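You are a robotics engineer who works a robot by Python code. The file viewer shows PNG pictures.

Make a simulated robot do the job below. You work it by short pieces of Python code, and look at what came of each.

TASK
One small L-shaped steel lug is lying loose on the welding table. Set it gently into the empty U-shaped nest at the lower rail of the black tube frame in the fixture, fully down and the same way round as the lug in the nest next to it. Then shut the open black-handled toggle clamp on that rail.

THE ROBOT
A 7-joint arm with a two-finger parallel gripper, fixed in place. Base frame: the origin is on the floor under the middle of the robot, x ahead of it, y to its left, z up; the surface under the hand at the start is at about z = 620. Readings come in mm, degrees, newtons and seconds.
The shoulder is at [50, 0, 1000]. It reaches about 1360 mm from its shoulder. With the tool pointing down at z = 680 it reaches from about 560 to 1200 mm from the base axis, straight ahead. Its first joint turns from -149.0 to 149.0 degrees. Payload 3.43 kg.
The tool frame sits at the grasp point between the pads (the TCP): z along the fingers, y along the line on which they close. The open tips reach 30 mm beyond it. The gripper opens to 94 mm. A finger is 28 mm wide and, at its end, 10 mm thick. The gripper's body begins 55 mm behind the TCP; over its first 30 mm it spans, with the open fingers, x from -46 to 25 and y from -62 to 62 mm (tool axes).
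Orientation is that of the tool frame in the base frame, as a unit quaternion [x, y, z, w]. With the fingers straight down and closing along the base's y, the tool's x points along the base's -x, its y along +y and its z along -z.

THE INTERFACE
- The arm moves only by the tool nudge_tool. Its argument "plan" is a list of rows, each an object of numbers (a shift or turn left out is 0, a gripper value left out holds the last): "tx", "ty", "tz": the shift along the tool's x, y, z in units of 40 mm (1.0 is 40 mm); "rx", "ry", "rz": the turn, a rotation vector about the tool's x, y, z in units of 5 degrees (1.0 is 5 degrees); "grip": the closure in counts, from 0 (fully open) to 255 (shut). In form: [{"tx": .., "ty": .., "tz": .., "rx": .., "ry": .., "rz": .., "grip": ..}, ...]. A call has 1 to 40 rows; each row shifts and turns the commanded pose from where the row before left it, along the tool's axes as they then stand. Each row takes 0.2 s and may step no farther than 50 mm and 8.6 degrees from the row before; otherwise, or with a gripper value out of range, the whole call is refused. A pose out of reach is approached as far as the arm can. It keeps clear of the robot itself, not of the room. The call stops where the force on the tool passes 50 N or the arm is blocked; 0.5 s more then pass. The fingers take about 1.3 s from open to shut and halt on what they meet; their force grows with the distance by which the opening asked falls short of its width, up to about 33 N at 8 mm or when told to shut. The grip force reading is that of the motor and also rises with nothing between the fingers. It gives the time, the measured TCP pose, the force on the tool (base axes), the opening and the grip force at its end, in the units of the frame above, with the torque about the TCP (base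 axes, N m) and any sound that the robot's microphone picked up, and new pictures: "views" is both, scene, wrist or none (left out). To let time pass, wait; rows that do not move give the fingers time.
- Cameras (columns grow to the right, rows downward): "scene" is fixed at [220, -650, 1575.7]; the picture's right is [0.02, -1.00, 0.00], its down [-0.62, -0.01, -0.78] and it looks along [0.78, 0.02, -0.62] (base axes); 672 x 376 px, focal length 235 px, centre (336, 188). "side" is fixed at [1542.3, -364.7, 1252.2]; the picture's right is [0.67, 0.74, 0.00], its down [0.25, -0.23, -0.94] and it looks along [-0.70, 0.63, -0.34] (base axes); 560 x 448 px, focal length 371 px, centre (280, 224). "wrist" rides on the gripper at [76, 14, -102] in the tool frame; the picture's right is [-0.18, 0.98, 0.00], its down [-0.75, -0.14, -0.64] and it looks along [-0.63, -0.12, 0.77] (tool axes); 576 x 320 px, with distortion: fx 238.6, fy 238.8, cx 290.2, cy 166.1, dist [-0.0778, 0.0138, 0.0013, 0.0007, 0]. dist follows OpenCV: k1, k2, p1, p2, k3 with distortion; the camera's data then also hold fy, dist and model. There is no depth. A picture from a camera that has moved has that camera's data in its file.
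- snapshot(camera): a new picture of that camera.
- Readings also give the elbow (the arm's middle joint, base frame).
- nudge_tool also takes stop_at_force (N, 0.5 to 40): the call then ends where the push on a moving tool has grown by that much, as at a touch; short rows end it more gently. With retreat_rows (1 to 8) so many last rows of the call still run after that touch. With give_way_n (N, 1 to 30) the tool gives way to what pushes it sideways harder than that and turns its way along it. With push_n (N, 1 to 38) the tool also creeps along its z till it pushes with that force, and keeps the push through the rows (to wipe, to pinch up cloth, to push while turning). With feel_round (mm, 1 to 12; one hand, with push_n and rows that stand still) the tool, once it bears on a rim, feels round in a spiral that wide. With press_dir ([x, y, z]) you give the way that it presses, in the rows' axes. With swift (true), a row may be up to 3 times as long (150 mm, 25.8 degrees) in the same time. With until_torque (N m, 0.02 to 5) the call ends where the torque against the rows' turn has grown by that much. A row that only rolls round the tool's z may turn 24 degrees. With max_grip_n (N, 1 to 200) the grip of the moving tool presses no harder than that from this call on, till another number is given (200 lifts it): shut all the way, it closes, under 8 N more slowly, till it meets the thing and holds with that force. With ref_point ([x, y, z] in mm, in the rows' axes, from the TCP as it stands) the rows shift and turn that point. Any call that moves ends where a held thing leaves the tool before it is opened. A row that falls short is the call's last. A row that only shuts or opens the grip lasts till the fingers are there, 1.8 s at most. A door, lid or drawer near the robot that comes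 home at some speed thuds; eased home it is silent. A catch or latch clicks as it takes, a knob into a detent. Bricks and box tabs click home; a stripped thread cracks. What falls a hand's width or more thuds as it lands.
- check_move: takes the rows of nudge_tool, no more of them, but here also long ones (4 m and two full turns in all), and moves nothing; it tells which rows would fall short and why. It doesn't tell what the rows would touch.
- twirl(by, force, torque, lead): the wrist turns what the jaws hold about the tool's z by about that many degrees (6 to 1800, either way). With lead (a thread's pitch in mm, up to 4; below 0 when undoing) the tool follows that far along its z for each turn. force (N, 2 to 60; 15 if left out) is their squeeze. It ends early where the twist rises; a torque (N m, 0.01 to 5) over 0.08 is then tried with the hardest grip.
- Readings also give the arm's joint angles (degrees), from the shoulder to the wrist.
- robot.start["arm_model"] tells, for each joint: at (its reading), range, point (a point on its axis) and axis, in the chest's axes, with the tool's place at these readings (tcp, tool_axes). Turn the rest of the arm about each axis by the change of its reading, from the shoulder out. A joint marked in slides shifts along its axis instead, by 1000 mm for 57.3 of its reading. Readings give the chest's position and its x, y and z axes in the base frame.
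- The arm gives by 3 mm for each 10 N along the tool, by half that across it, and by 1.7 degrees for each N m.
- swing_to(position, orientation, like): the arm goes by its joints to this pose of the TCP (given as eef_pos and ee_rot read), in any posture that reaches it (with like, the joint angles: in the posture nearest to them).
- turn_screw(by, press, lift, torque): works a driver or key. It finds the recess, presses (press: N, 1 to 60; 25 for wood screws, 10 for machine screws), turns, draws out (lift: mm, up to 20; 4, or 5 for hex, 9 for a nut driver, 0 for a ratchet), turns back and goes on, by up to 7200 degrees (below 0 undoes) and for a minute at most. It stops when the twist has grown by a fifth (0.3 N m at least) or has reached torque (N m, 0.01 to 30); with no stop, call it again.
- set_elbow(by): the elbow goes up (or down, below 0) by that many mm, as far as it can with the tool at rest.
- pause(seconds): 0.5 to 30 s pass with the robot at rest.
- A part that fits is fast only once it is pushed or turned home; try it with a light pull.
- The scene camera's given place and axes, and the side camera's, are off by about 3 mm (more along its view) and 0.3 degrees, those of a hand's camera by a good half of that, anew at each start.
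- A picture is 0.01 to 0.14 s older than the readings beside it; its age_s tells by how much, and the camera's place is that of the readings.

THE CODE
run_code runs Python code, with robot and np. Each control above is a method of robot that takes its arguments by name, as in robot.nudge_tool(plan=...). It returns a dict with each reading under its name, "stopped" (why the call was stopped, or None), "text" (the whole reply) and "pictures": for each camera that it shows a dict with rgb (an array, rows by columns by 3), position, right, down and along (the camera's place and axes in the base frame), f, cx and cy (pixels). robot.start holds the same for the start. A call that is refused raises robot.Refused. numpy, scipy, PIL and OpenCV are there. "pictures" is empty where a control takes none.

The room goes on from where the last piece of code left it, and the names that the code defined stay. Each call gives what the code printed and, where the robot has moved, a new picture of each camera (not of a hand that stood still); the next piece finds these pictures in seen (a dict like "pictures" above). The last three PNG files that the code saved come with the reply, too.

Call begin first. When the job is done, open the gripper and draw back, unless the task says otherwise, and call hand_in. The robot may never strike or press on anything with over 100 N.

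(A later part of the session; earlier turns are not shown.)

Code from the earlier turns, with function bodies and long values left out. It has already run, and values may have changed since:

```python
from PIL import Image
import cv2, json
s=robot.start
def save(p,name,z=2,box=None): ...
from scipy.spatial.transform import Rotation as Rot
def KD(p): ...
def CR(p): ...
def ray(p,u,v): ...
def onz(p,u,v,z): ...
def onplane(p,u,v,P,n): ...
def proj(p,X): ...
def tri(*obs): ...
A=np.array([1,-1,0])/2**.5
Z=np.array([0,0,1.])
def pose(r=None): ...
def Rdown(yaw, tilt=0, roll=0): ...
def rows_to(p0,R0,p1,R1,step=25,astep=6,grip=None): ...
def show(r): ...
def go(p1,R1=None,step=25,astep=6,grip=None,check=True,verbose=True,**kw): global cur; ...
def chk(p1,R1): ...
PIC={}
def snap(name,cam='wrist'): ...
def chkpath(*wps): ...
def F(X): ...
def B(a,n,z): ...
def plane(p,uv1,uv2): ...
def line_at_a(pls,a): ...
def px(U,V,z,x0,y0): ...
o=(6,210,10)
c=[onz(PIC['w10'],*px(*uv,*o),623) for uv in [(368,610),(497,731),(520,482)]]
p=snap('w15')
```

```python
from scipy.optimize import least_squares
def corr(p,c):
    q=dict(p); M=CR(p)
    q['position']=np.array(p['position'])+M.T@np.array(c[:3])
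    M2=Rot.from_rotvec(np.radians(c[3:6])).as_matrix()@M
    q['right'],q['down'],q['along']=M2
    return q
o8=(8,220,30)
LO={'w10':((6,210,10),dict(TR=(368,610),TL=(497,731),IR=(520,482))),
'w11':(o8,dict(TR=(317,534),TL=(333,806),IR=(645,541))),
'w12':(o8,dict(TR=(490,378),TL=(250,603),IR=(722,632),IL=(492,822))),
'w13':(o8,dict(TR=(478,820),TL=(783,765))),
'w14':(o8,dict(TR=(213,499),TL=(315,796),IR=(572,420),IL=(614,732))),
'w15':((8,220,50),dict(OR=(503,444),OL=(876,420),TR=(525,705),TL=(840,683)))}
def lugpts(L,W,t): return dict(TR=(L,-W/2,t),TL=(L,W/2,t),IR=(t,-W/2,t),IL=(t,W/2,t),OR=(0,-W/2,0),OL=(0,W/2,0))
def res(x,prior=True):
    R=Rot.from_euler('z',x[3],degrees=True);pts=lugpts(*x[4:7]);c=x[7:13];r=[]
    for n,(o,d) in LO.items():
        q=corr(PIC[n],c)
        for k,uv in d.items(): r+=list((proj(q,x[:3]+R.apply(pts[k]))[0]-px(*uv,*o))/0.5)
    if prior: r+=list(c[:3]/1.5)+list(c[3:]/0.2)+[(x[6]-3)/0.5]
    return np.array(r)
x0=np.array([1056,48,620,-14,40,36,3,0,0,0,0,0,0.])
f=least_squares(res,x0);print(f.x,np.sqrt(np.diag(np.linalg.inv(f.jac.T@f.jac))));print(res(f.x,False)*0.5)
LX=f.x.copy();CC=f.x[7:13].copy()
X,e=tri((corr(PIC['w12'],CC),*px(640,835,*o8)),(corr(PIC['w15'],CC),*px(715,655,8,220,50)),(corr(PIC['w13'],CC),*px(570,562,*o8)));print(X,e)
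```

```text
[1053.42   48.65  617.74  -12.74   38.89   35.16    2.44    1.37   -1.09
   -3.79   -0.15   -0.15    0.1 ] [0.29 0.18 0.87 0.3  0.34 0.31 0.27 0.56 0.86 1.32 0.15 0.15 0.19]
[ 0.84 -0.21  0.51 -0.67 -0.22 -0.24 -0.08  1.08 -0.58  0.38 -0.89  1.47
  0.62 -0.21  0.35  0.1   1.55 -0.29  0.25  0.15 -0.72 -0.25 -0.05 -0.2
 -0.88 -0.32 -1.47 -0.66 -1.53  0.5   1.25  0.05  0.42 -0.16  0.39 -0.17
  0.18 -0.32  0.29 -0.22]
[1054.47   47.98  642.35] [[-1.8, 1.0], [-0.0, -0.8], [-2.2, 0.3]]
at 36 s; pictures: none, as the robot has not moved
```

```python
go([1040,42,705],Rdown(10,8),step=15,verbose=False)
go([1054.6,48.4,700],Rdown(77.3),step=15,verbose=False)
cur=robot.nudge_tool(plan=[dict(grip=190)]);show(cur)
go([1054.6,48.4,682],Rdown(77.3),step=6)
def overlay(p,name,segs,z=8,box=(220,50,360,180),gain=1.0):
    im=Image.fromarray(np.clip(p['rgb']*float(gain),0,255).astype(np.uint8)).crop(box);im=np.array(im.resize((int(im.width*z),int(im.height*z)),Image.BICUBIC))
    for pts,col in segs:
        uv=(proj(p,pts)+0.5-box[:2])*z
        cv2.polylines(im,[np.round(uv).astype(np.int32)],False,col,1,cv2.LINE_AA)
    Image.fromarray(im).save(name)
def lugsegs(P,R,L=39,W=35.3,t=2.5,H=25,col=(0,255,0)):
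    S=[[(t,-W/2,t),(L,-W/2,t),(L,W/2,t),(t,W/2,t),(t,-W/2,t)],[(L,-W/2,t),(L,-W/2,0),(0,-W/2,0),(0,-W/2,H-4),(0,-W/2+4,H),(0,W/2-4,H),(0,W/2,H-4)],[(t,-W/2,t),(t,-W/2,H-4),(t,-W/2+4,H),(t,W/2-4,H),(t,W/2,H-4),(t,W/2,t)]]
    return [(P+R.apply(np.array(x,float)),col) for x in S]
def fingersegs(r,col=(255,255,0)):
    P,R=pose(r);w=r['gripper_width']/2;S=[]
    for sg in(1,-1):
        S.append([(14,sg*w,0),(14,sg*w,30),(14,sg*(w+10),30),(14,sg*(w+10),10)]);S.append([(14,sg*w,30),(-14,sg*w,30),(-14,sg*w,0)])
    return [(P+R.apply(np.array(x,float)),col) for x in S]
p=snap('w16')
overlay(corr(p,CC),'a.png',lugsegs(LX[:3],Rot.from_euler('z',LX[3],degrees=True))+fingersegs(cur),gain=1.4)
overlay(p,'b.png',fingersegs(cur),gain=1.4)
```

```text
t 41.9 pos [1055.0, 50.2, 698.1] q [-0.626, 0.78, 0.001, -0.003] F [0.1, -0.7, -0.1] T [-0.01, 0.02, 0.01] w 24.1 gf 0.0 J [-2.8, 84.2, 14.5, 14.9, -0.2, -84.5, -74.7] stopped None
t 42.8 pos [1054.2, 47.8, 683.0] q [-0.623, 0.782, -0.002, 0.0] F [-0.5, 0.1, -0.3] T [0.01, -0.01, 0.05] w 24.1 gf 0.0 J [-2.8, 83.3, 14.4, 14.9, -0.2, -83.1, -74.2] stopped None
at 43 s; pictures: scene, wrist, side, a.png, b.png
```

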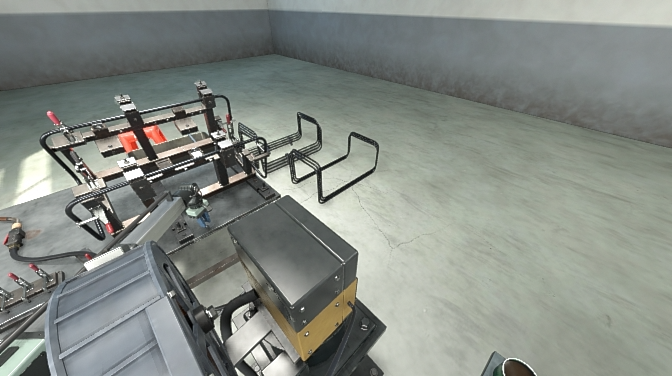

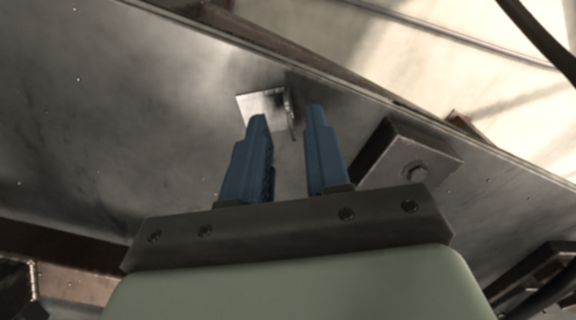

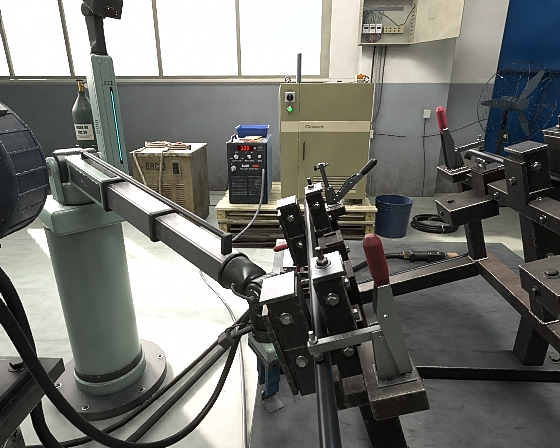

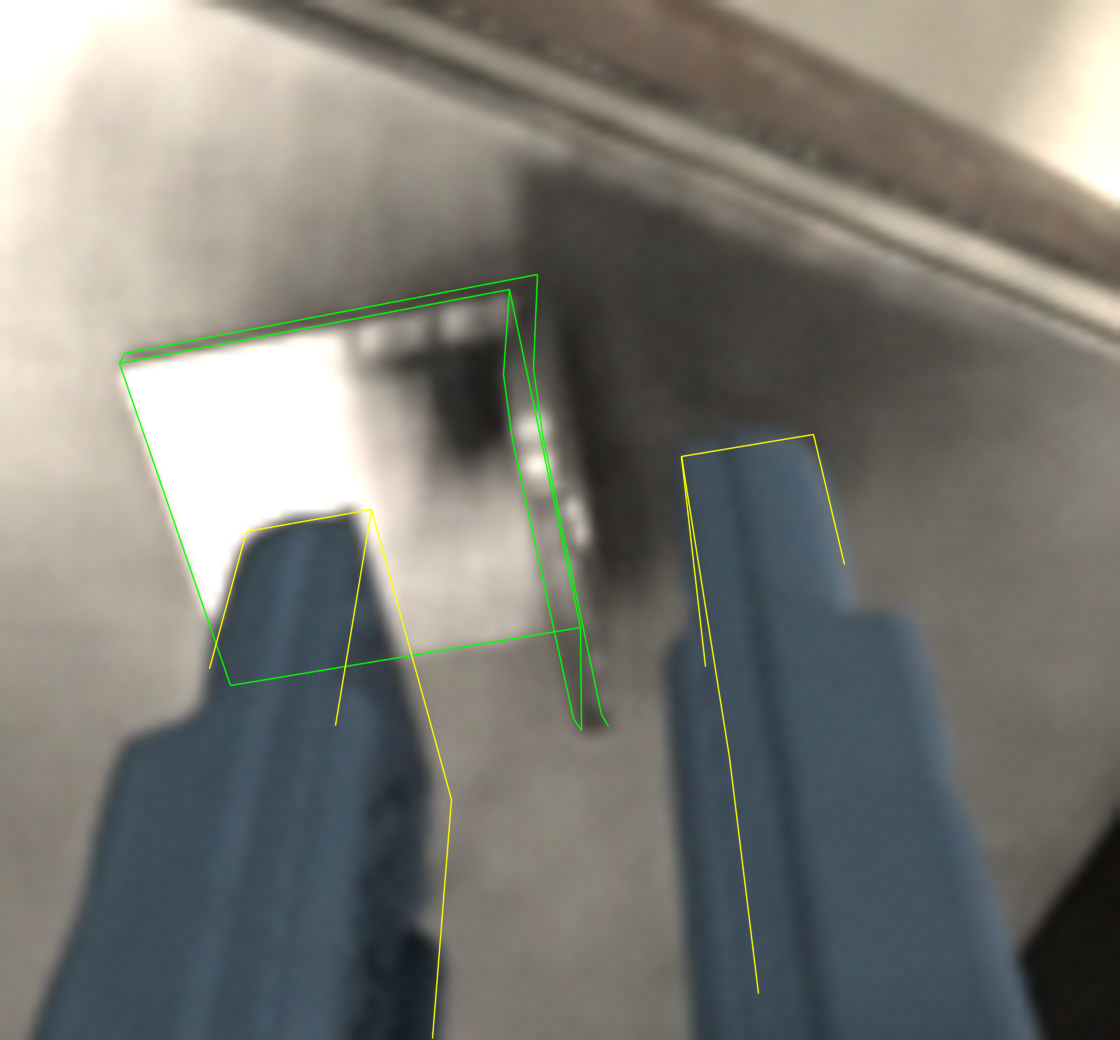

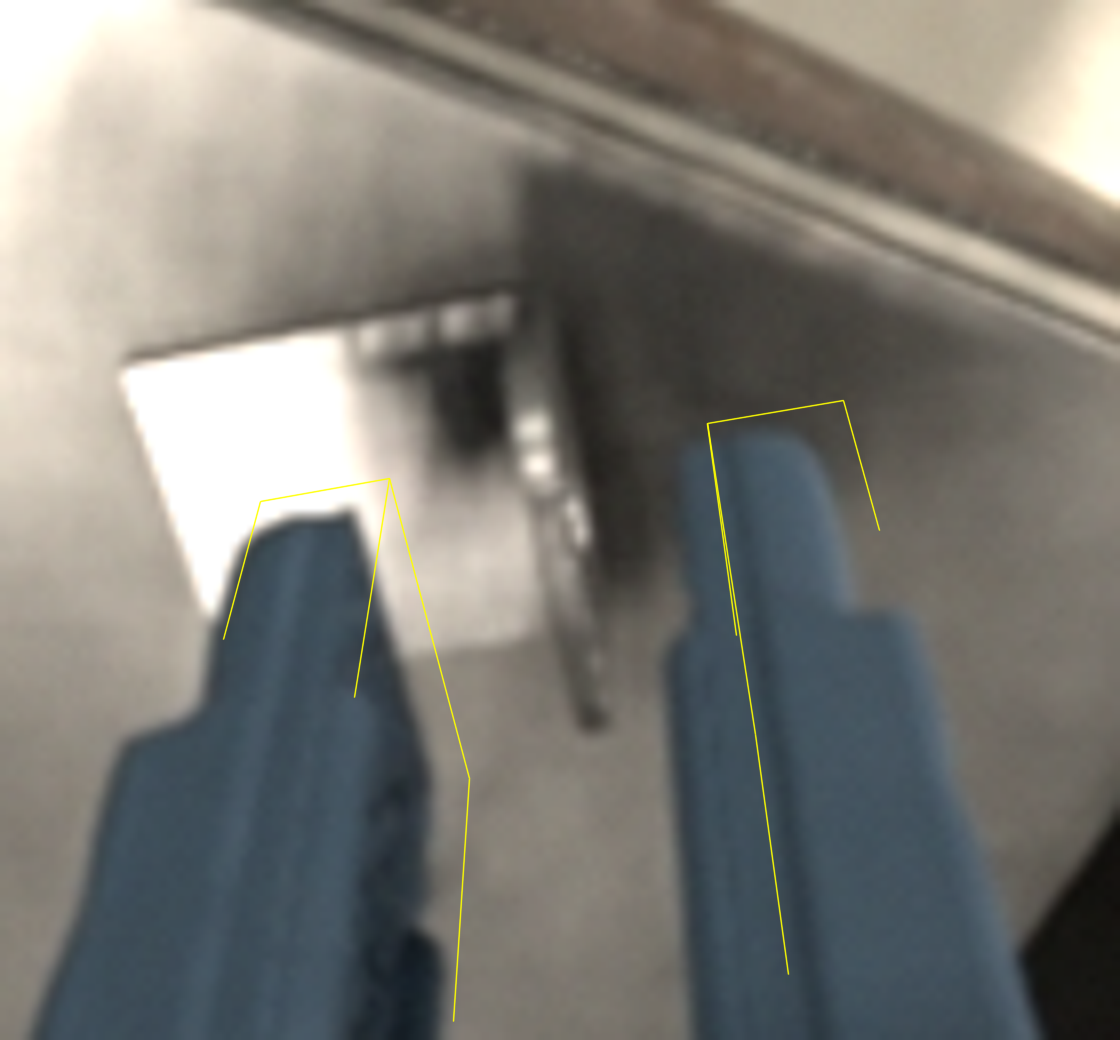

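```python
go([1054.6,48.4,660],Rdown(77.3),step=4,stop_at_force=4)
p=snap('w17')
overlay(corr(p,CC),'a.png',lugsegs(LX[:3],Rot.from_euler('z',LX[3],degrees=True))+fingersegs(cur),gain=1.4)
cur=robot.nudge_tool(plan=[dict(tz=0.5/40)]*28,stop_at_force=2.5);show(cur);print(cur['text'])
```

```text
t 44.4 pos [1055.5, 50.1, 658.7] q [-0.623, 0.782, -0.003, 0.0] F [-0.7, -0.5, -0.6] T [0.01, 0.0, 0.01] w 24.1 gf 0.0 J [-2.8, 82.0, 14.5, 15.0, -0.2, -81.8, -74.2] stopped None
t 48.1 pos [1054.4, 48.9, 652.2] q [-0.623, 0.782, -0.003, 0.0] F [0.2, -1.0, 0.7] T [-0.02, 0.0, -0.02] w 24.1 gf 0.0 J [-2.8, 81.7, 14.5, 15.0, -0.2, -81.4, -74.2] stopped stopped in row 16: the force on the tool changed by as much as was asked; the commanded pose now lies on the row's line, as far along as the tool got
time: 48.1
eef_pos: [1054.4, 48.9, 652.2]
ee_rot: [-0.623, 0.782, -0.003, 0.0]
contact_force: [0.2, -1.0, 0.7]
ft_torque: [-0.02, 0.0, -0.02]
gripper_width: 24.1
gripper_force: 0.0
joint angles: [-2.8, 81.7, 14.5, 15.0, -0.2, -81.4, -74.2]
elbow: [954.3, 42.2, 867.2]
joints allow a turn about the tool's z of: [240.0, -90.0]
chest position: [-0.2, 0.3, 999.5]
chest axes: [[1.0, 0.0, 0.0], [0.0, 1.0, 0.0], [0.0, 0.0, 1.0]]
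stopped in row 16: the force on the tool changed by as much as was asked; the commanded pose now lies on the row's line, as far along as the tool got
at 48 s; pictures: scene, wrist, side, a.png
```

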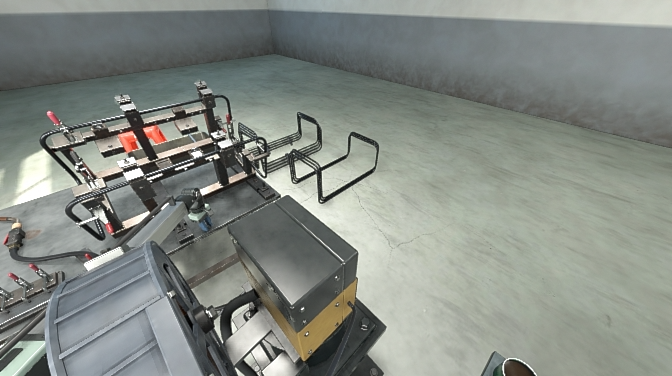

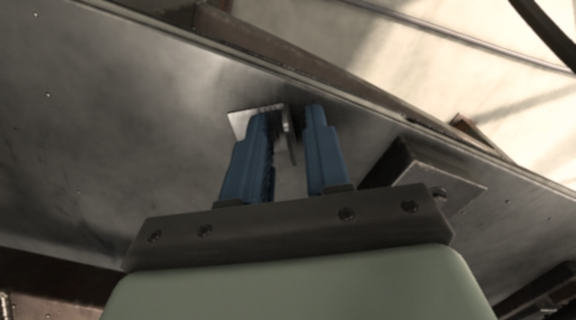

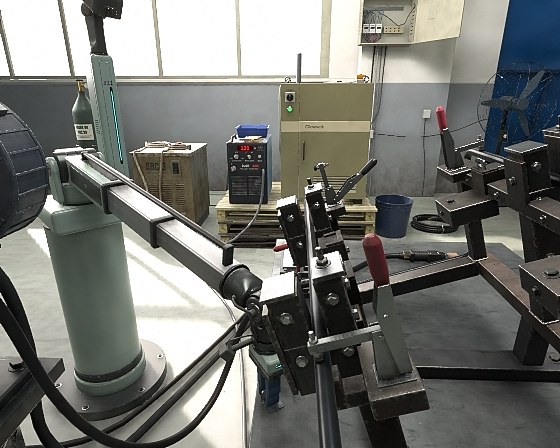

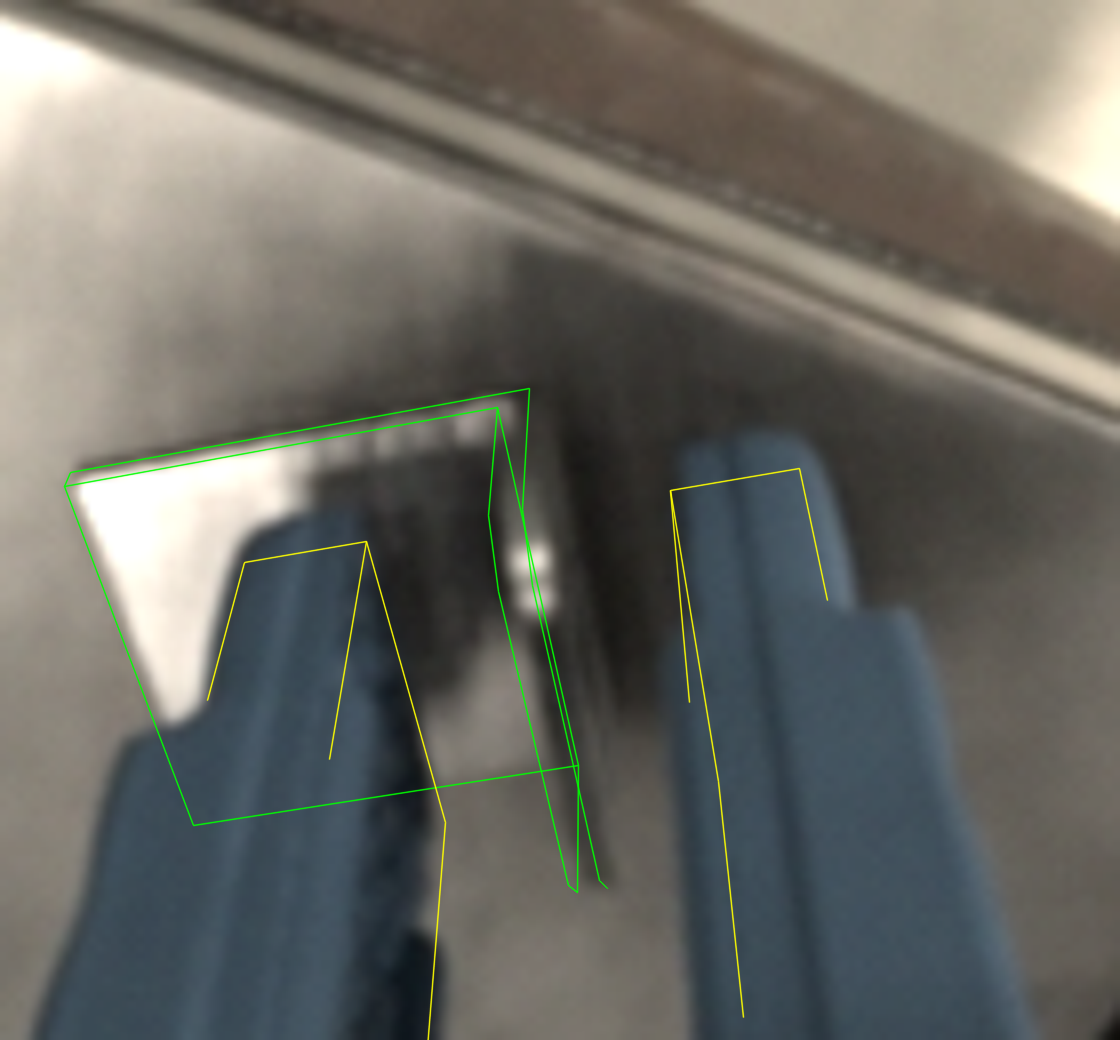

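```python
for i in range(3):
    r=robot.snapshot(camera='wrist');p=r['pictures']['wrist'];print({k:v for k,v in r.items() if k in('eef_pos','ee_rot','time','contact_force')},p['position'],p['along'])
for i in range(2):
    r=robot.pause(seconds=0.5);show(r)
P,R=pose(r);print(R.inv().apply(p['position']-P))
PIC['w18']=p
print(s['text'])
```

```text
{} [1023.4  -22.9  754.3] [ 0.26  0.59 -0.77]
{} [1023.4  -22.9  754.3] [ 0.26  0.59 -0.77]
{} [1023.4  -22.9  754.3] [ 0.26  0.59 -0.77]
t 48.6 pos [1054.5, 48.9, 652.2] q [-0.623, 0.782, -0.003, 0.0] F [0.0, 0.2, 0.2] T [-0.01, -0.05, 0.0] w 24.1 gf 0.1 J [-2.8, 81.7, 14.5, 15.0, -0.2, -81.4, -74.2] stopped None
t 49.1 pos [1054.5, 48.9, 652.2] q [-0.623, 0.782, -0.003, 0.0] F [-0.8, -0.1, 0.3] T [0.0, 0.01, 0.0] w 24.1 gf 0.1 J [-2.8, 81.7, 14.5, 15.0, -0.2, -81.4, -74.2] stopped None
[  77.32   13.79 -101.88]
time: 0.0
eef_pos: [957.6, 242.8, 1211.9]
ee_rot: [0.0, 1.0, 0.0, 0.001]
contact_force: [1.5, 0.8, 0.3]
ft_torque: [-0.01, 0.03, 0.01]
gripper_width: 94.1
gripper_force: 0.1
joint angles: [-15.0, 113.6, 14.5, 15.7, 0.0, -113.6, 15.0]
elbow: [866.9, 218.1, 1374.3]
chest position: [-0.2, 0.3, 999.5]
chest axes: [[1.0, -0.0002, 0.0], [0.0002, 1.0, 0.0], [0.0, 0.0, 1.0]]
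at 49 s; pictures: scene, wrist, side
```

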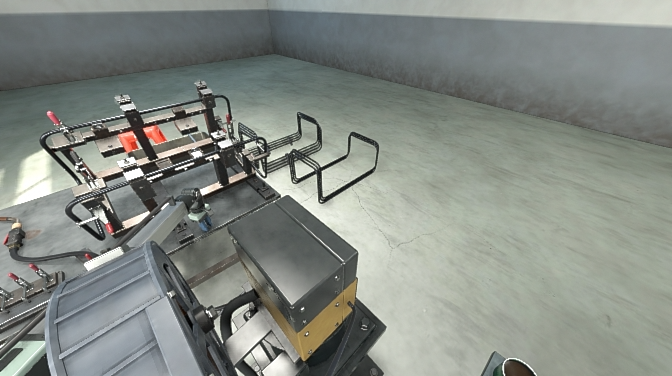

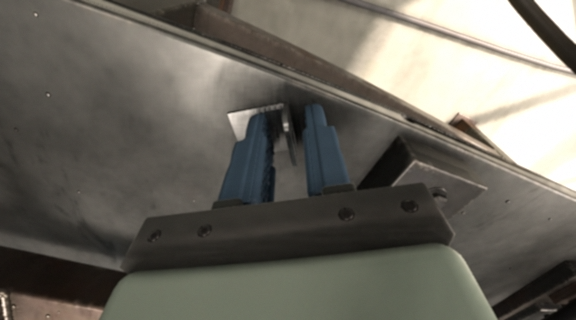

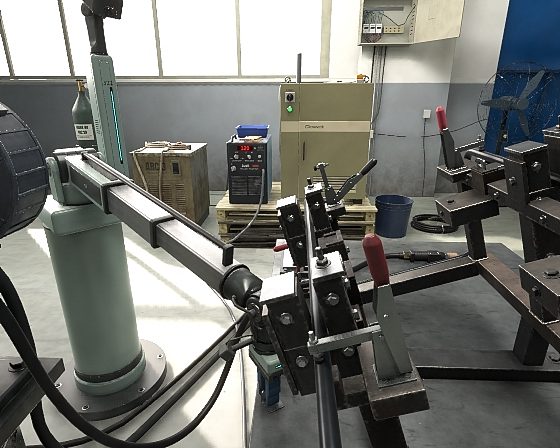

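```python
cur=robot.nudge_tool(plan=[dict(tz=-6.5/80)]*2+[{}]);show(cur)
p=snap('w19')
cur=robot.nudge_tool(plan=[dict(grip=g) for g in (205,215,225,232,239,245,250,255)]+[{}]*4);show(cur)
p=snap('w20');save(p,'a.png',8,(215,70,355,200))
save(PIC['w19'],'b.png',8,(215,70,355,200))
```

```text
t 49.8 pos [1055.2, 48.1, 659.3] q [-0.623, 0.782, -0.003, 0.0] F [-0.7, 0.4, 0.0] T [0.0, 0.01, 0.04] w 24.1 gf 0.1 J [-2.8, 82.0, 14.5, 15.0, -0.2, -81.8, -74.2] stopped None
t 53.4 pos [1055.6, 47.9, 659.2] q [-0.626, 0.78, 0.002, 0.0] F [0.6, -0.4, 0.3] T [0.0, 0.0, -0.02] w 1.7 gf 32.8 J [-2.7, 82.0, 14.6, 15.0, 0.3, -82.2, -74.8] stopped None
at 53 s; pictures: scene, wrist, side, a.png, b.png
```

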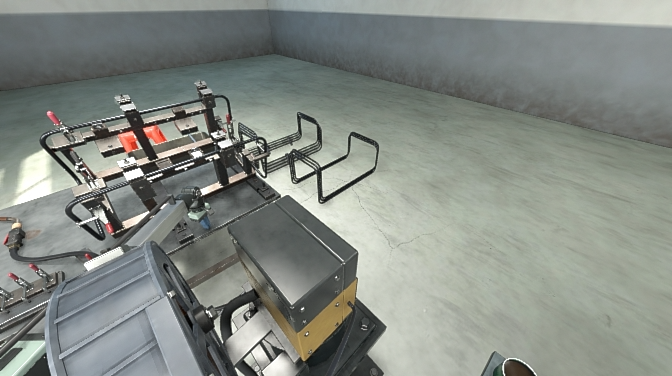

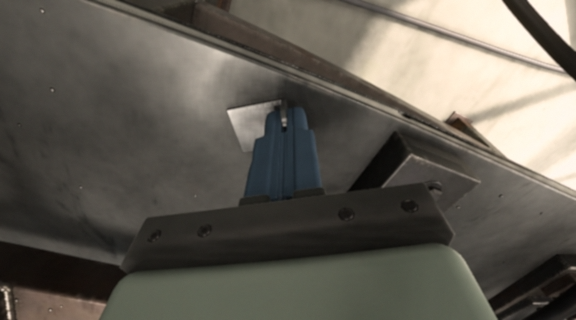

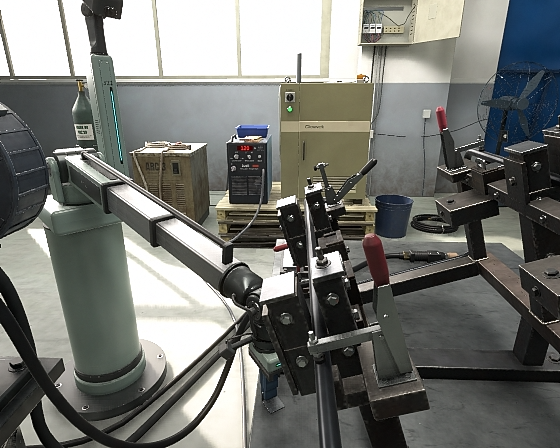

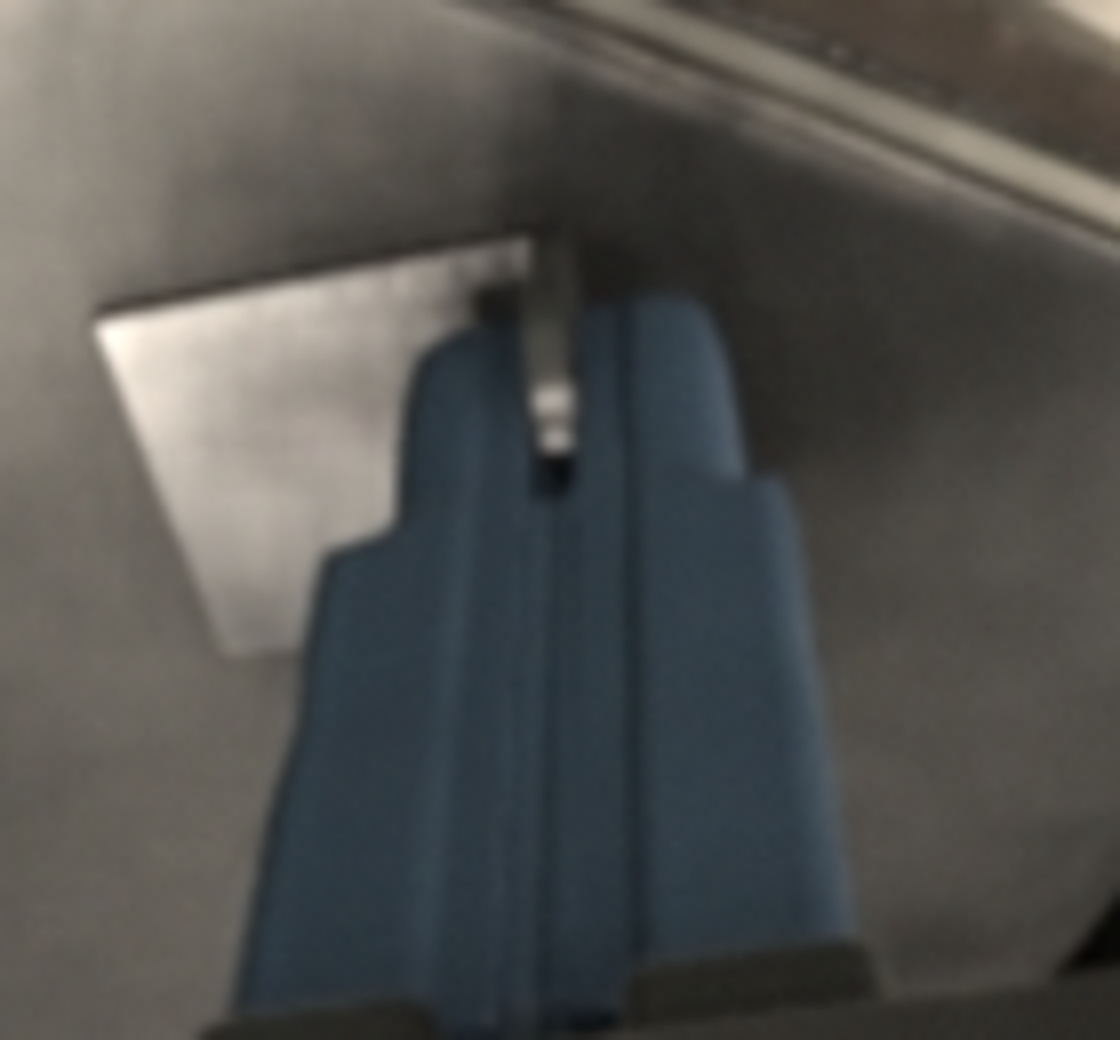

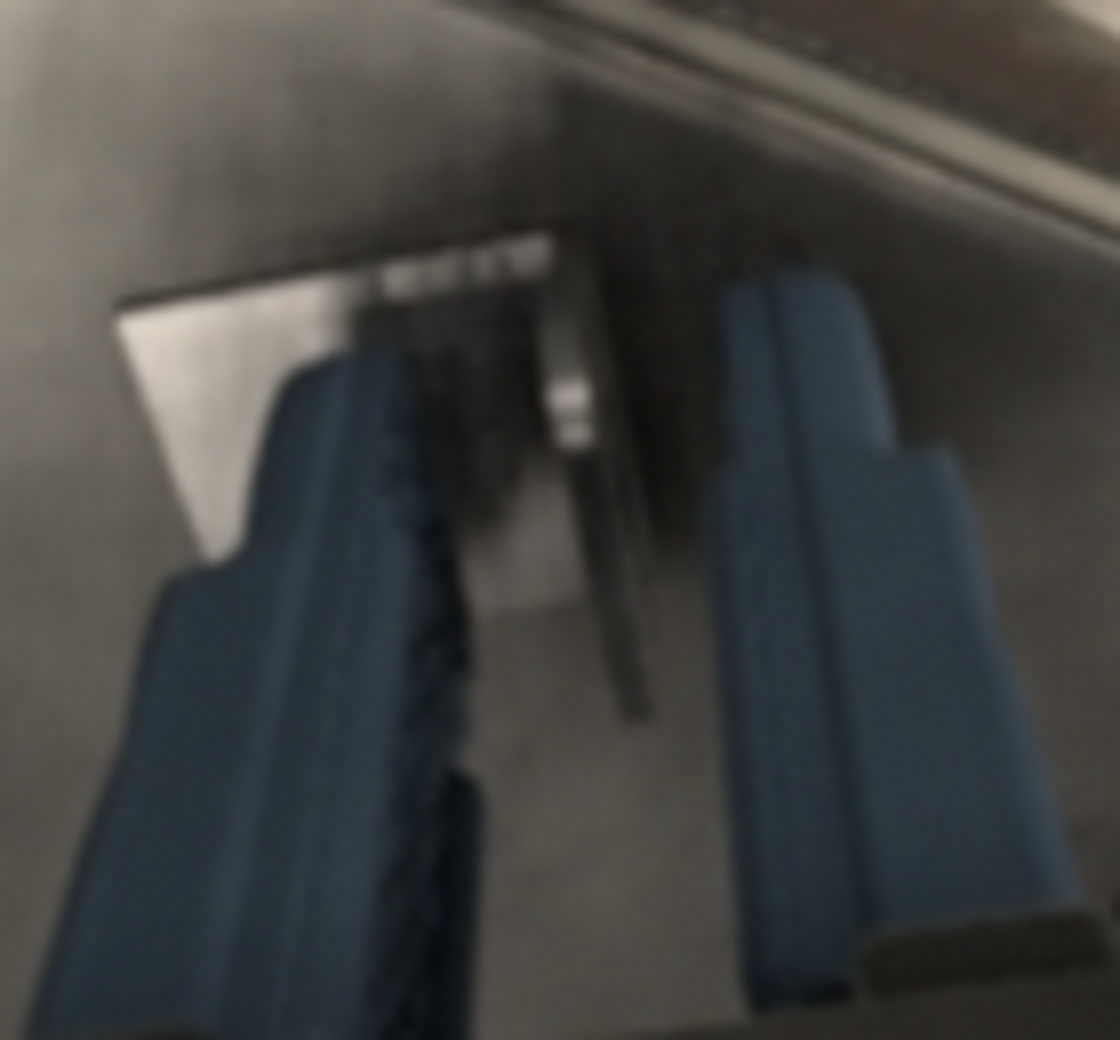

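```python
cur=robot.nudge_tool(plan=[dict(tz=-3/40)]*3+[dict(tz=-8/40)]*4+[{}]);show(cur)
p=snap('w21');save(p,'a.png',8,(215,70,355,200))
go(B(725,725,730),Rdown(70),step=12)
p=snap('w22');save(p,'b.png',8,(215,70,355,200))
chkpath((B(725,720,1100),Rdown(45)),(B(725,730,1110),Rdown(-45)))
```

```text
t 55.3 pos [1054.1, 49.0, 699.3] q [-0.626, 0.78, 0.002, 0.0] F [-0.3, -0.4, 0.5] T [0.01, 0.0, 0.03] w 1.7 gf 33.5 J [-2.7, 84.3, 14.4, 14.9, 0.3, -84.4, -74.8] stopped None
t 57.0 pos [1026.2, -1.3, 731.4] q [-0.572, 0.82, 0.001, -0.001] F [0.0, -1.0, -0.7] T [0.01, 0.0, -0.01] w 1.7 gf 33.2 J [0.1, 86.0, 13.5, 14.0, 0.0, -86.0, -69.9] stopped None
7 14 every row is in reach
at 57 s; pictures: scene, wrist, side, a.png, b.png
```

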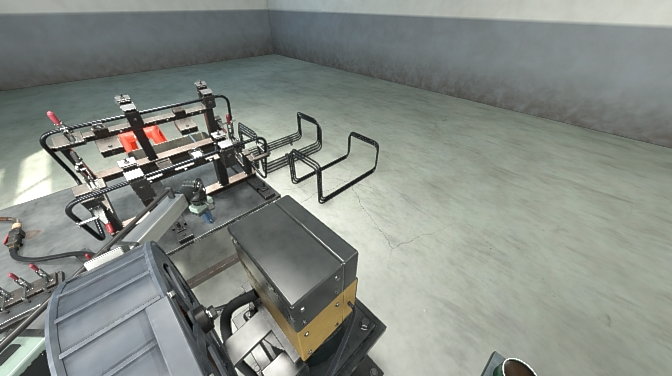

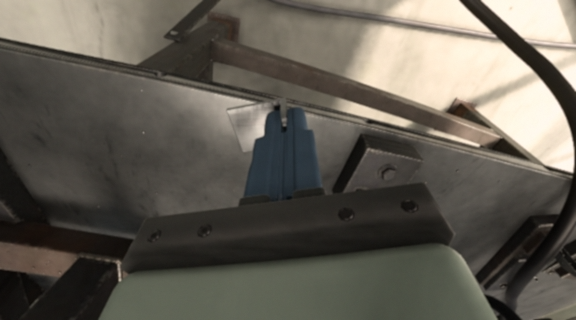

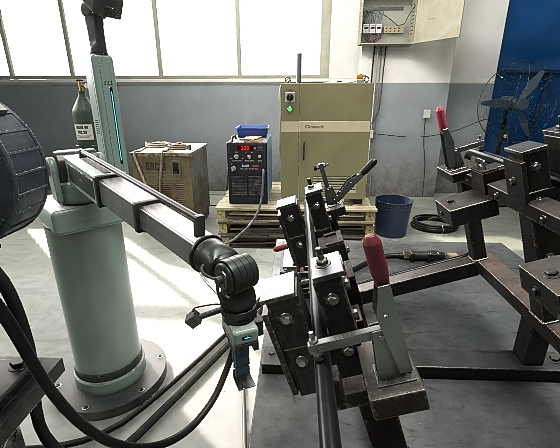

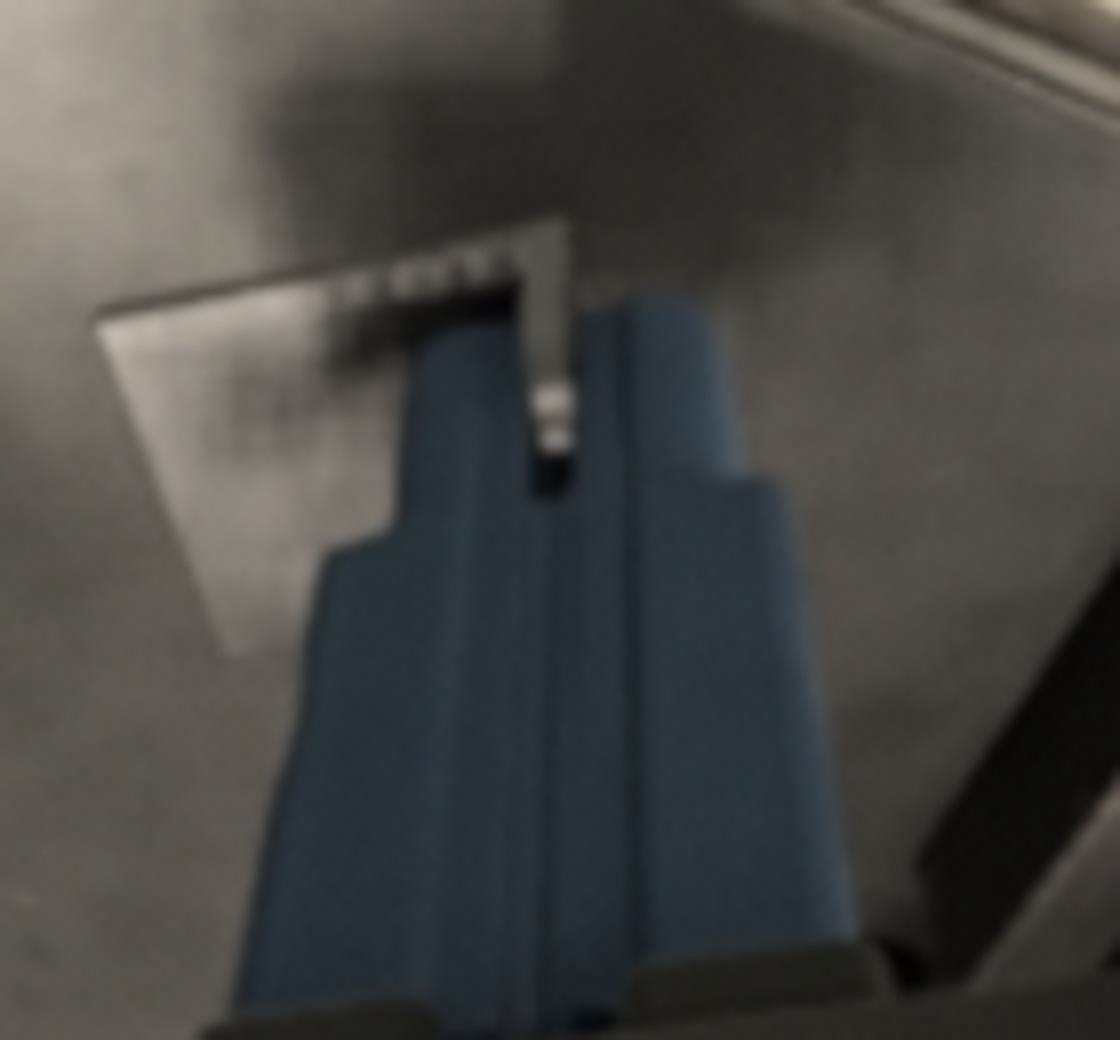

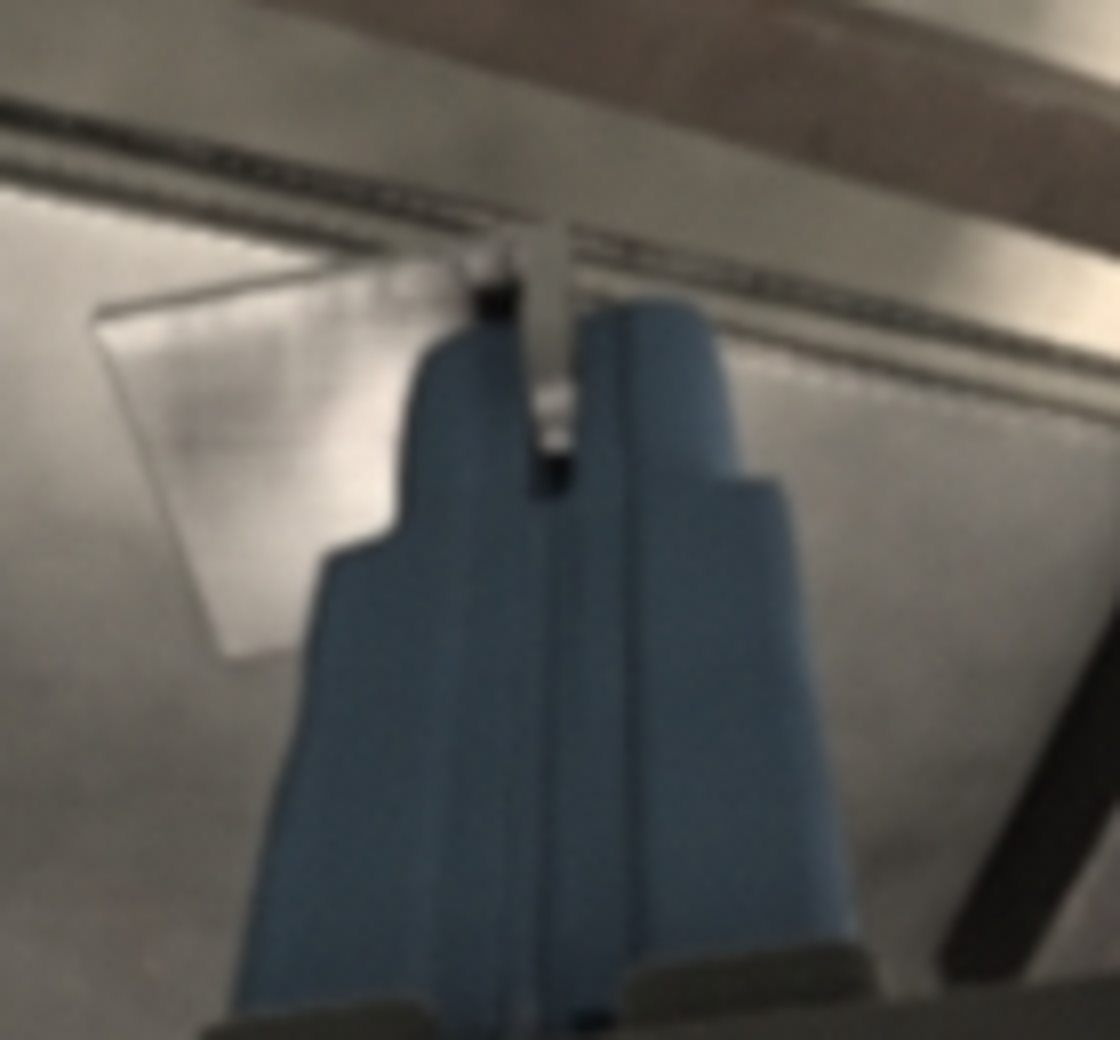

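```python
def Rnest(th,yaw=0):
    ex=Rot.from_euler('z',yaw,degrees=True).apply(A);n=np.cross(Z,ex)
    ey=np.cos(np.radians(th))*n+np.sin(np.radians(th))*Z;ez=np.cross(ex,ey)
    return Rot.from_matrix(np.array([ex,ey,ez]).T)
FL=Rot.from_matrix(np.diag([-1.,1,-1]))
Rt=Rnest(20)*FL
chkpath((B(725,720,1110),Rdown(45)),(B(735,730,1120),Rdown(-45)),(B(735,860,1110),Rt),(B(683.5,902,1019),Rt))
go(B(725,720,1110),Rdown(45),step=20)
go(B(735,730,1120),Rdown(-45),step=20,astep=5)
go(B(735,865,1110),Rt,step=15,astep=4)
p=snap('w23');save(p,'a.png',4,(140,0,440,200))
```

```text
7 14 17 19 every row is in reach
t 61.4 pos [1019.0, -3.2, 1107.4] q [-0.383, 0.924, -0.002, 0.003] F [0.4, 0.3, -0.9] T [0.03, 0.02, 0.03] w 1.7 gf 33.3 J [0.1, 107.7, 14.6, 15.0, -0.2, -107.3, -45.1] stopped None
t 65.5 pos [1038.2, -1.0, 1120.8] q [0.383, 0.924, -0.004, -0.001] F [-0.4, 0.9, -0.6] T [0.0, 0.0, -0.02] w 1.7 gf 33.0 J [0.0, 108.0, 15.3, 15.6, -0.3, -108.3, 44.8] stopped None
t 67.8 pos [1130.2, 91.1, 1112.1] q [0.378, 0.909, 0.164, 0.066] F [0.7, -0.2, -1.8] T [0.02, -0.03, 0.01] w 1.7 gf 32.3 J [-2.3, 106.2, 16.3, 16.7, 13.8, -91.0, 49.3] stopped None
at 68 s; pictures: scene, wrist, side, a.png
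```

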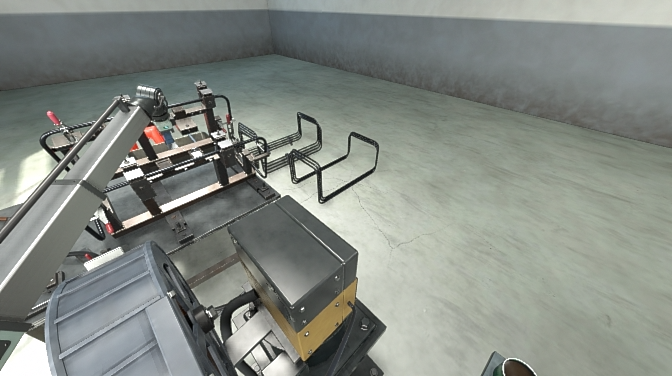

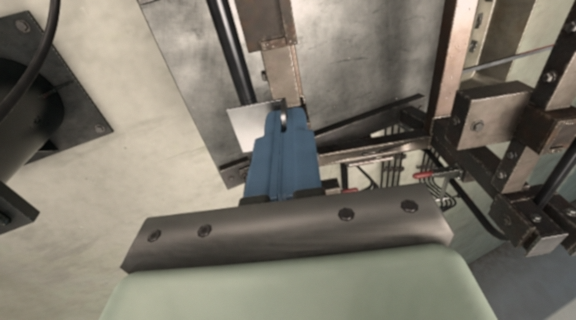

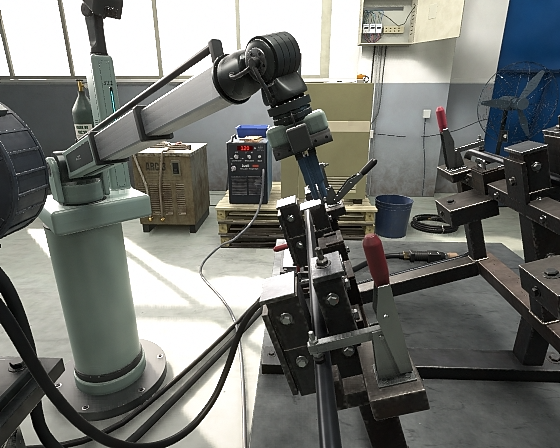

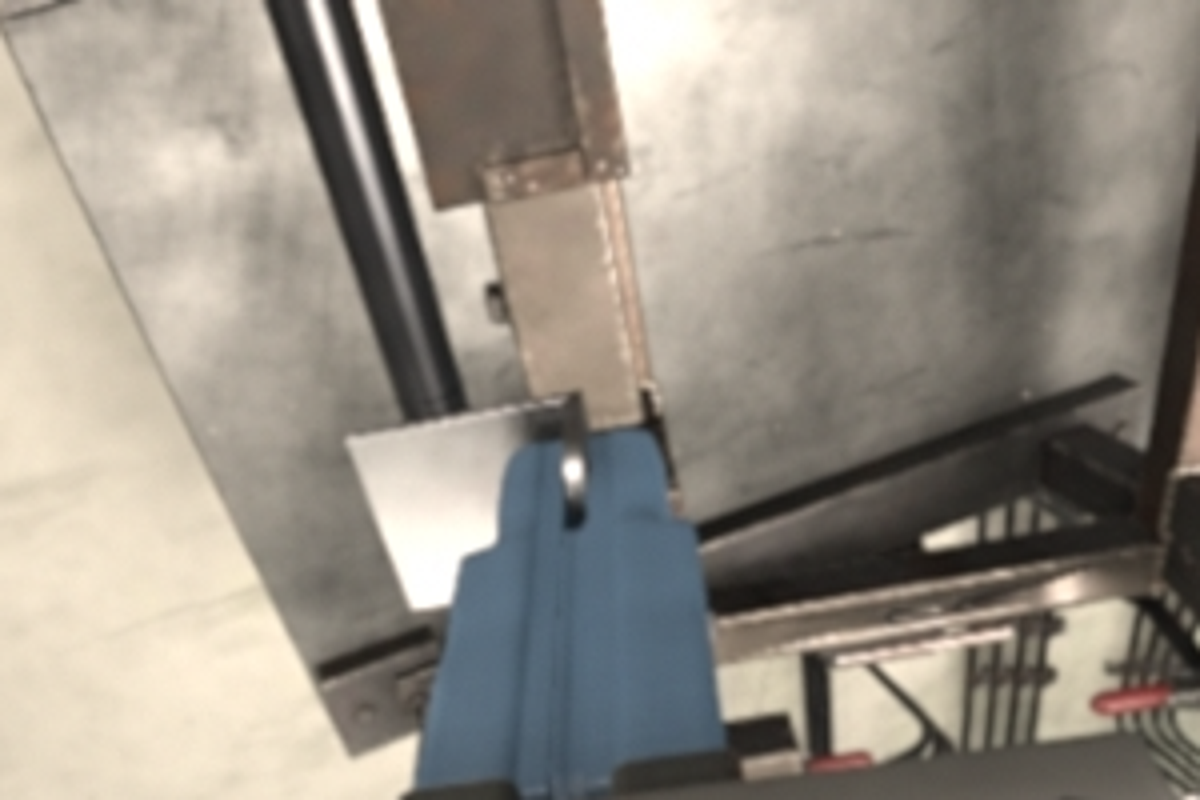

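```python
ez=Rnest(20).apply([0,0,1]);ey=Rnest(20).apply([0,1,0])
T0=B(683.5,901.6,1018.9)
go(T0+ez*60,Rt,step=12)
p=snap('w24');save(p,'a.png',8,(205,10,345,140));PIC['w24r']=cur
cur=robot.nudge_tool(plan=[dict(tz=6/40)]*5+[{}],stop_at_force=4);show(cur)
p=snap('w25');save(p,'b.png',8,(205,30,345,160));PIC['w25r']=cur
```

```text
t 69.3 pos [1109.0, 137.8, 1075.2] q [0.377, 0.91, 0.159, 0.068] F [-0.1, 0.5, -0.6] T [0.02, 0.03, 0.03] w 1.7 gf 33.5 J [-5.1, 104.5, 15.5, 15.8, 12.5, -88.8, 51.5] stopped None
t 70.8 pos [1113.9, 144.3, 1046.7] q [0.375, 0.91, 0.16, 0.069] F [0.7, -0.5, -1.6] T [-0.02, 0.02, 0.0] w 1.7 gf 33.0 J [-5.5, 102.9, 15.5, 15.8, 12.5, -87.2, 51.5] stopped None
at 71 s; pictures: scene, wrist, side, a.png, b.png
```

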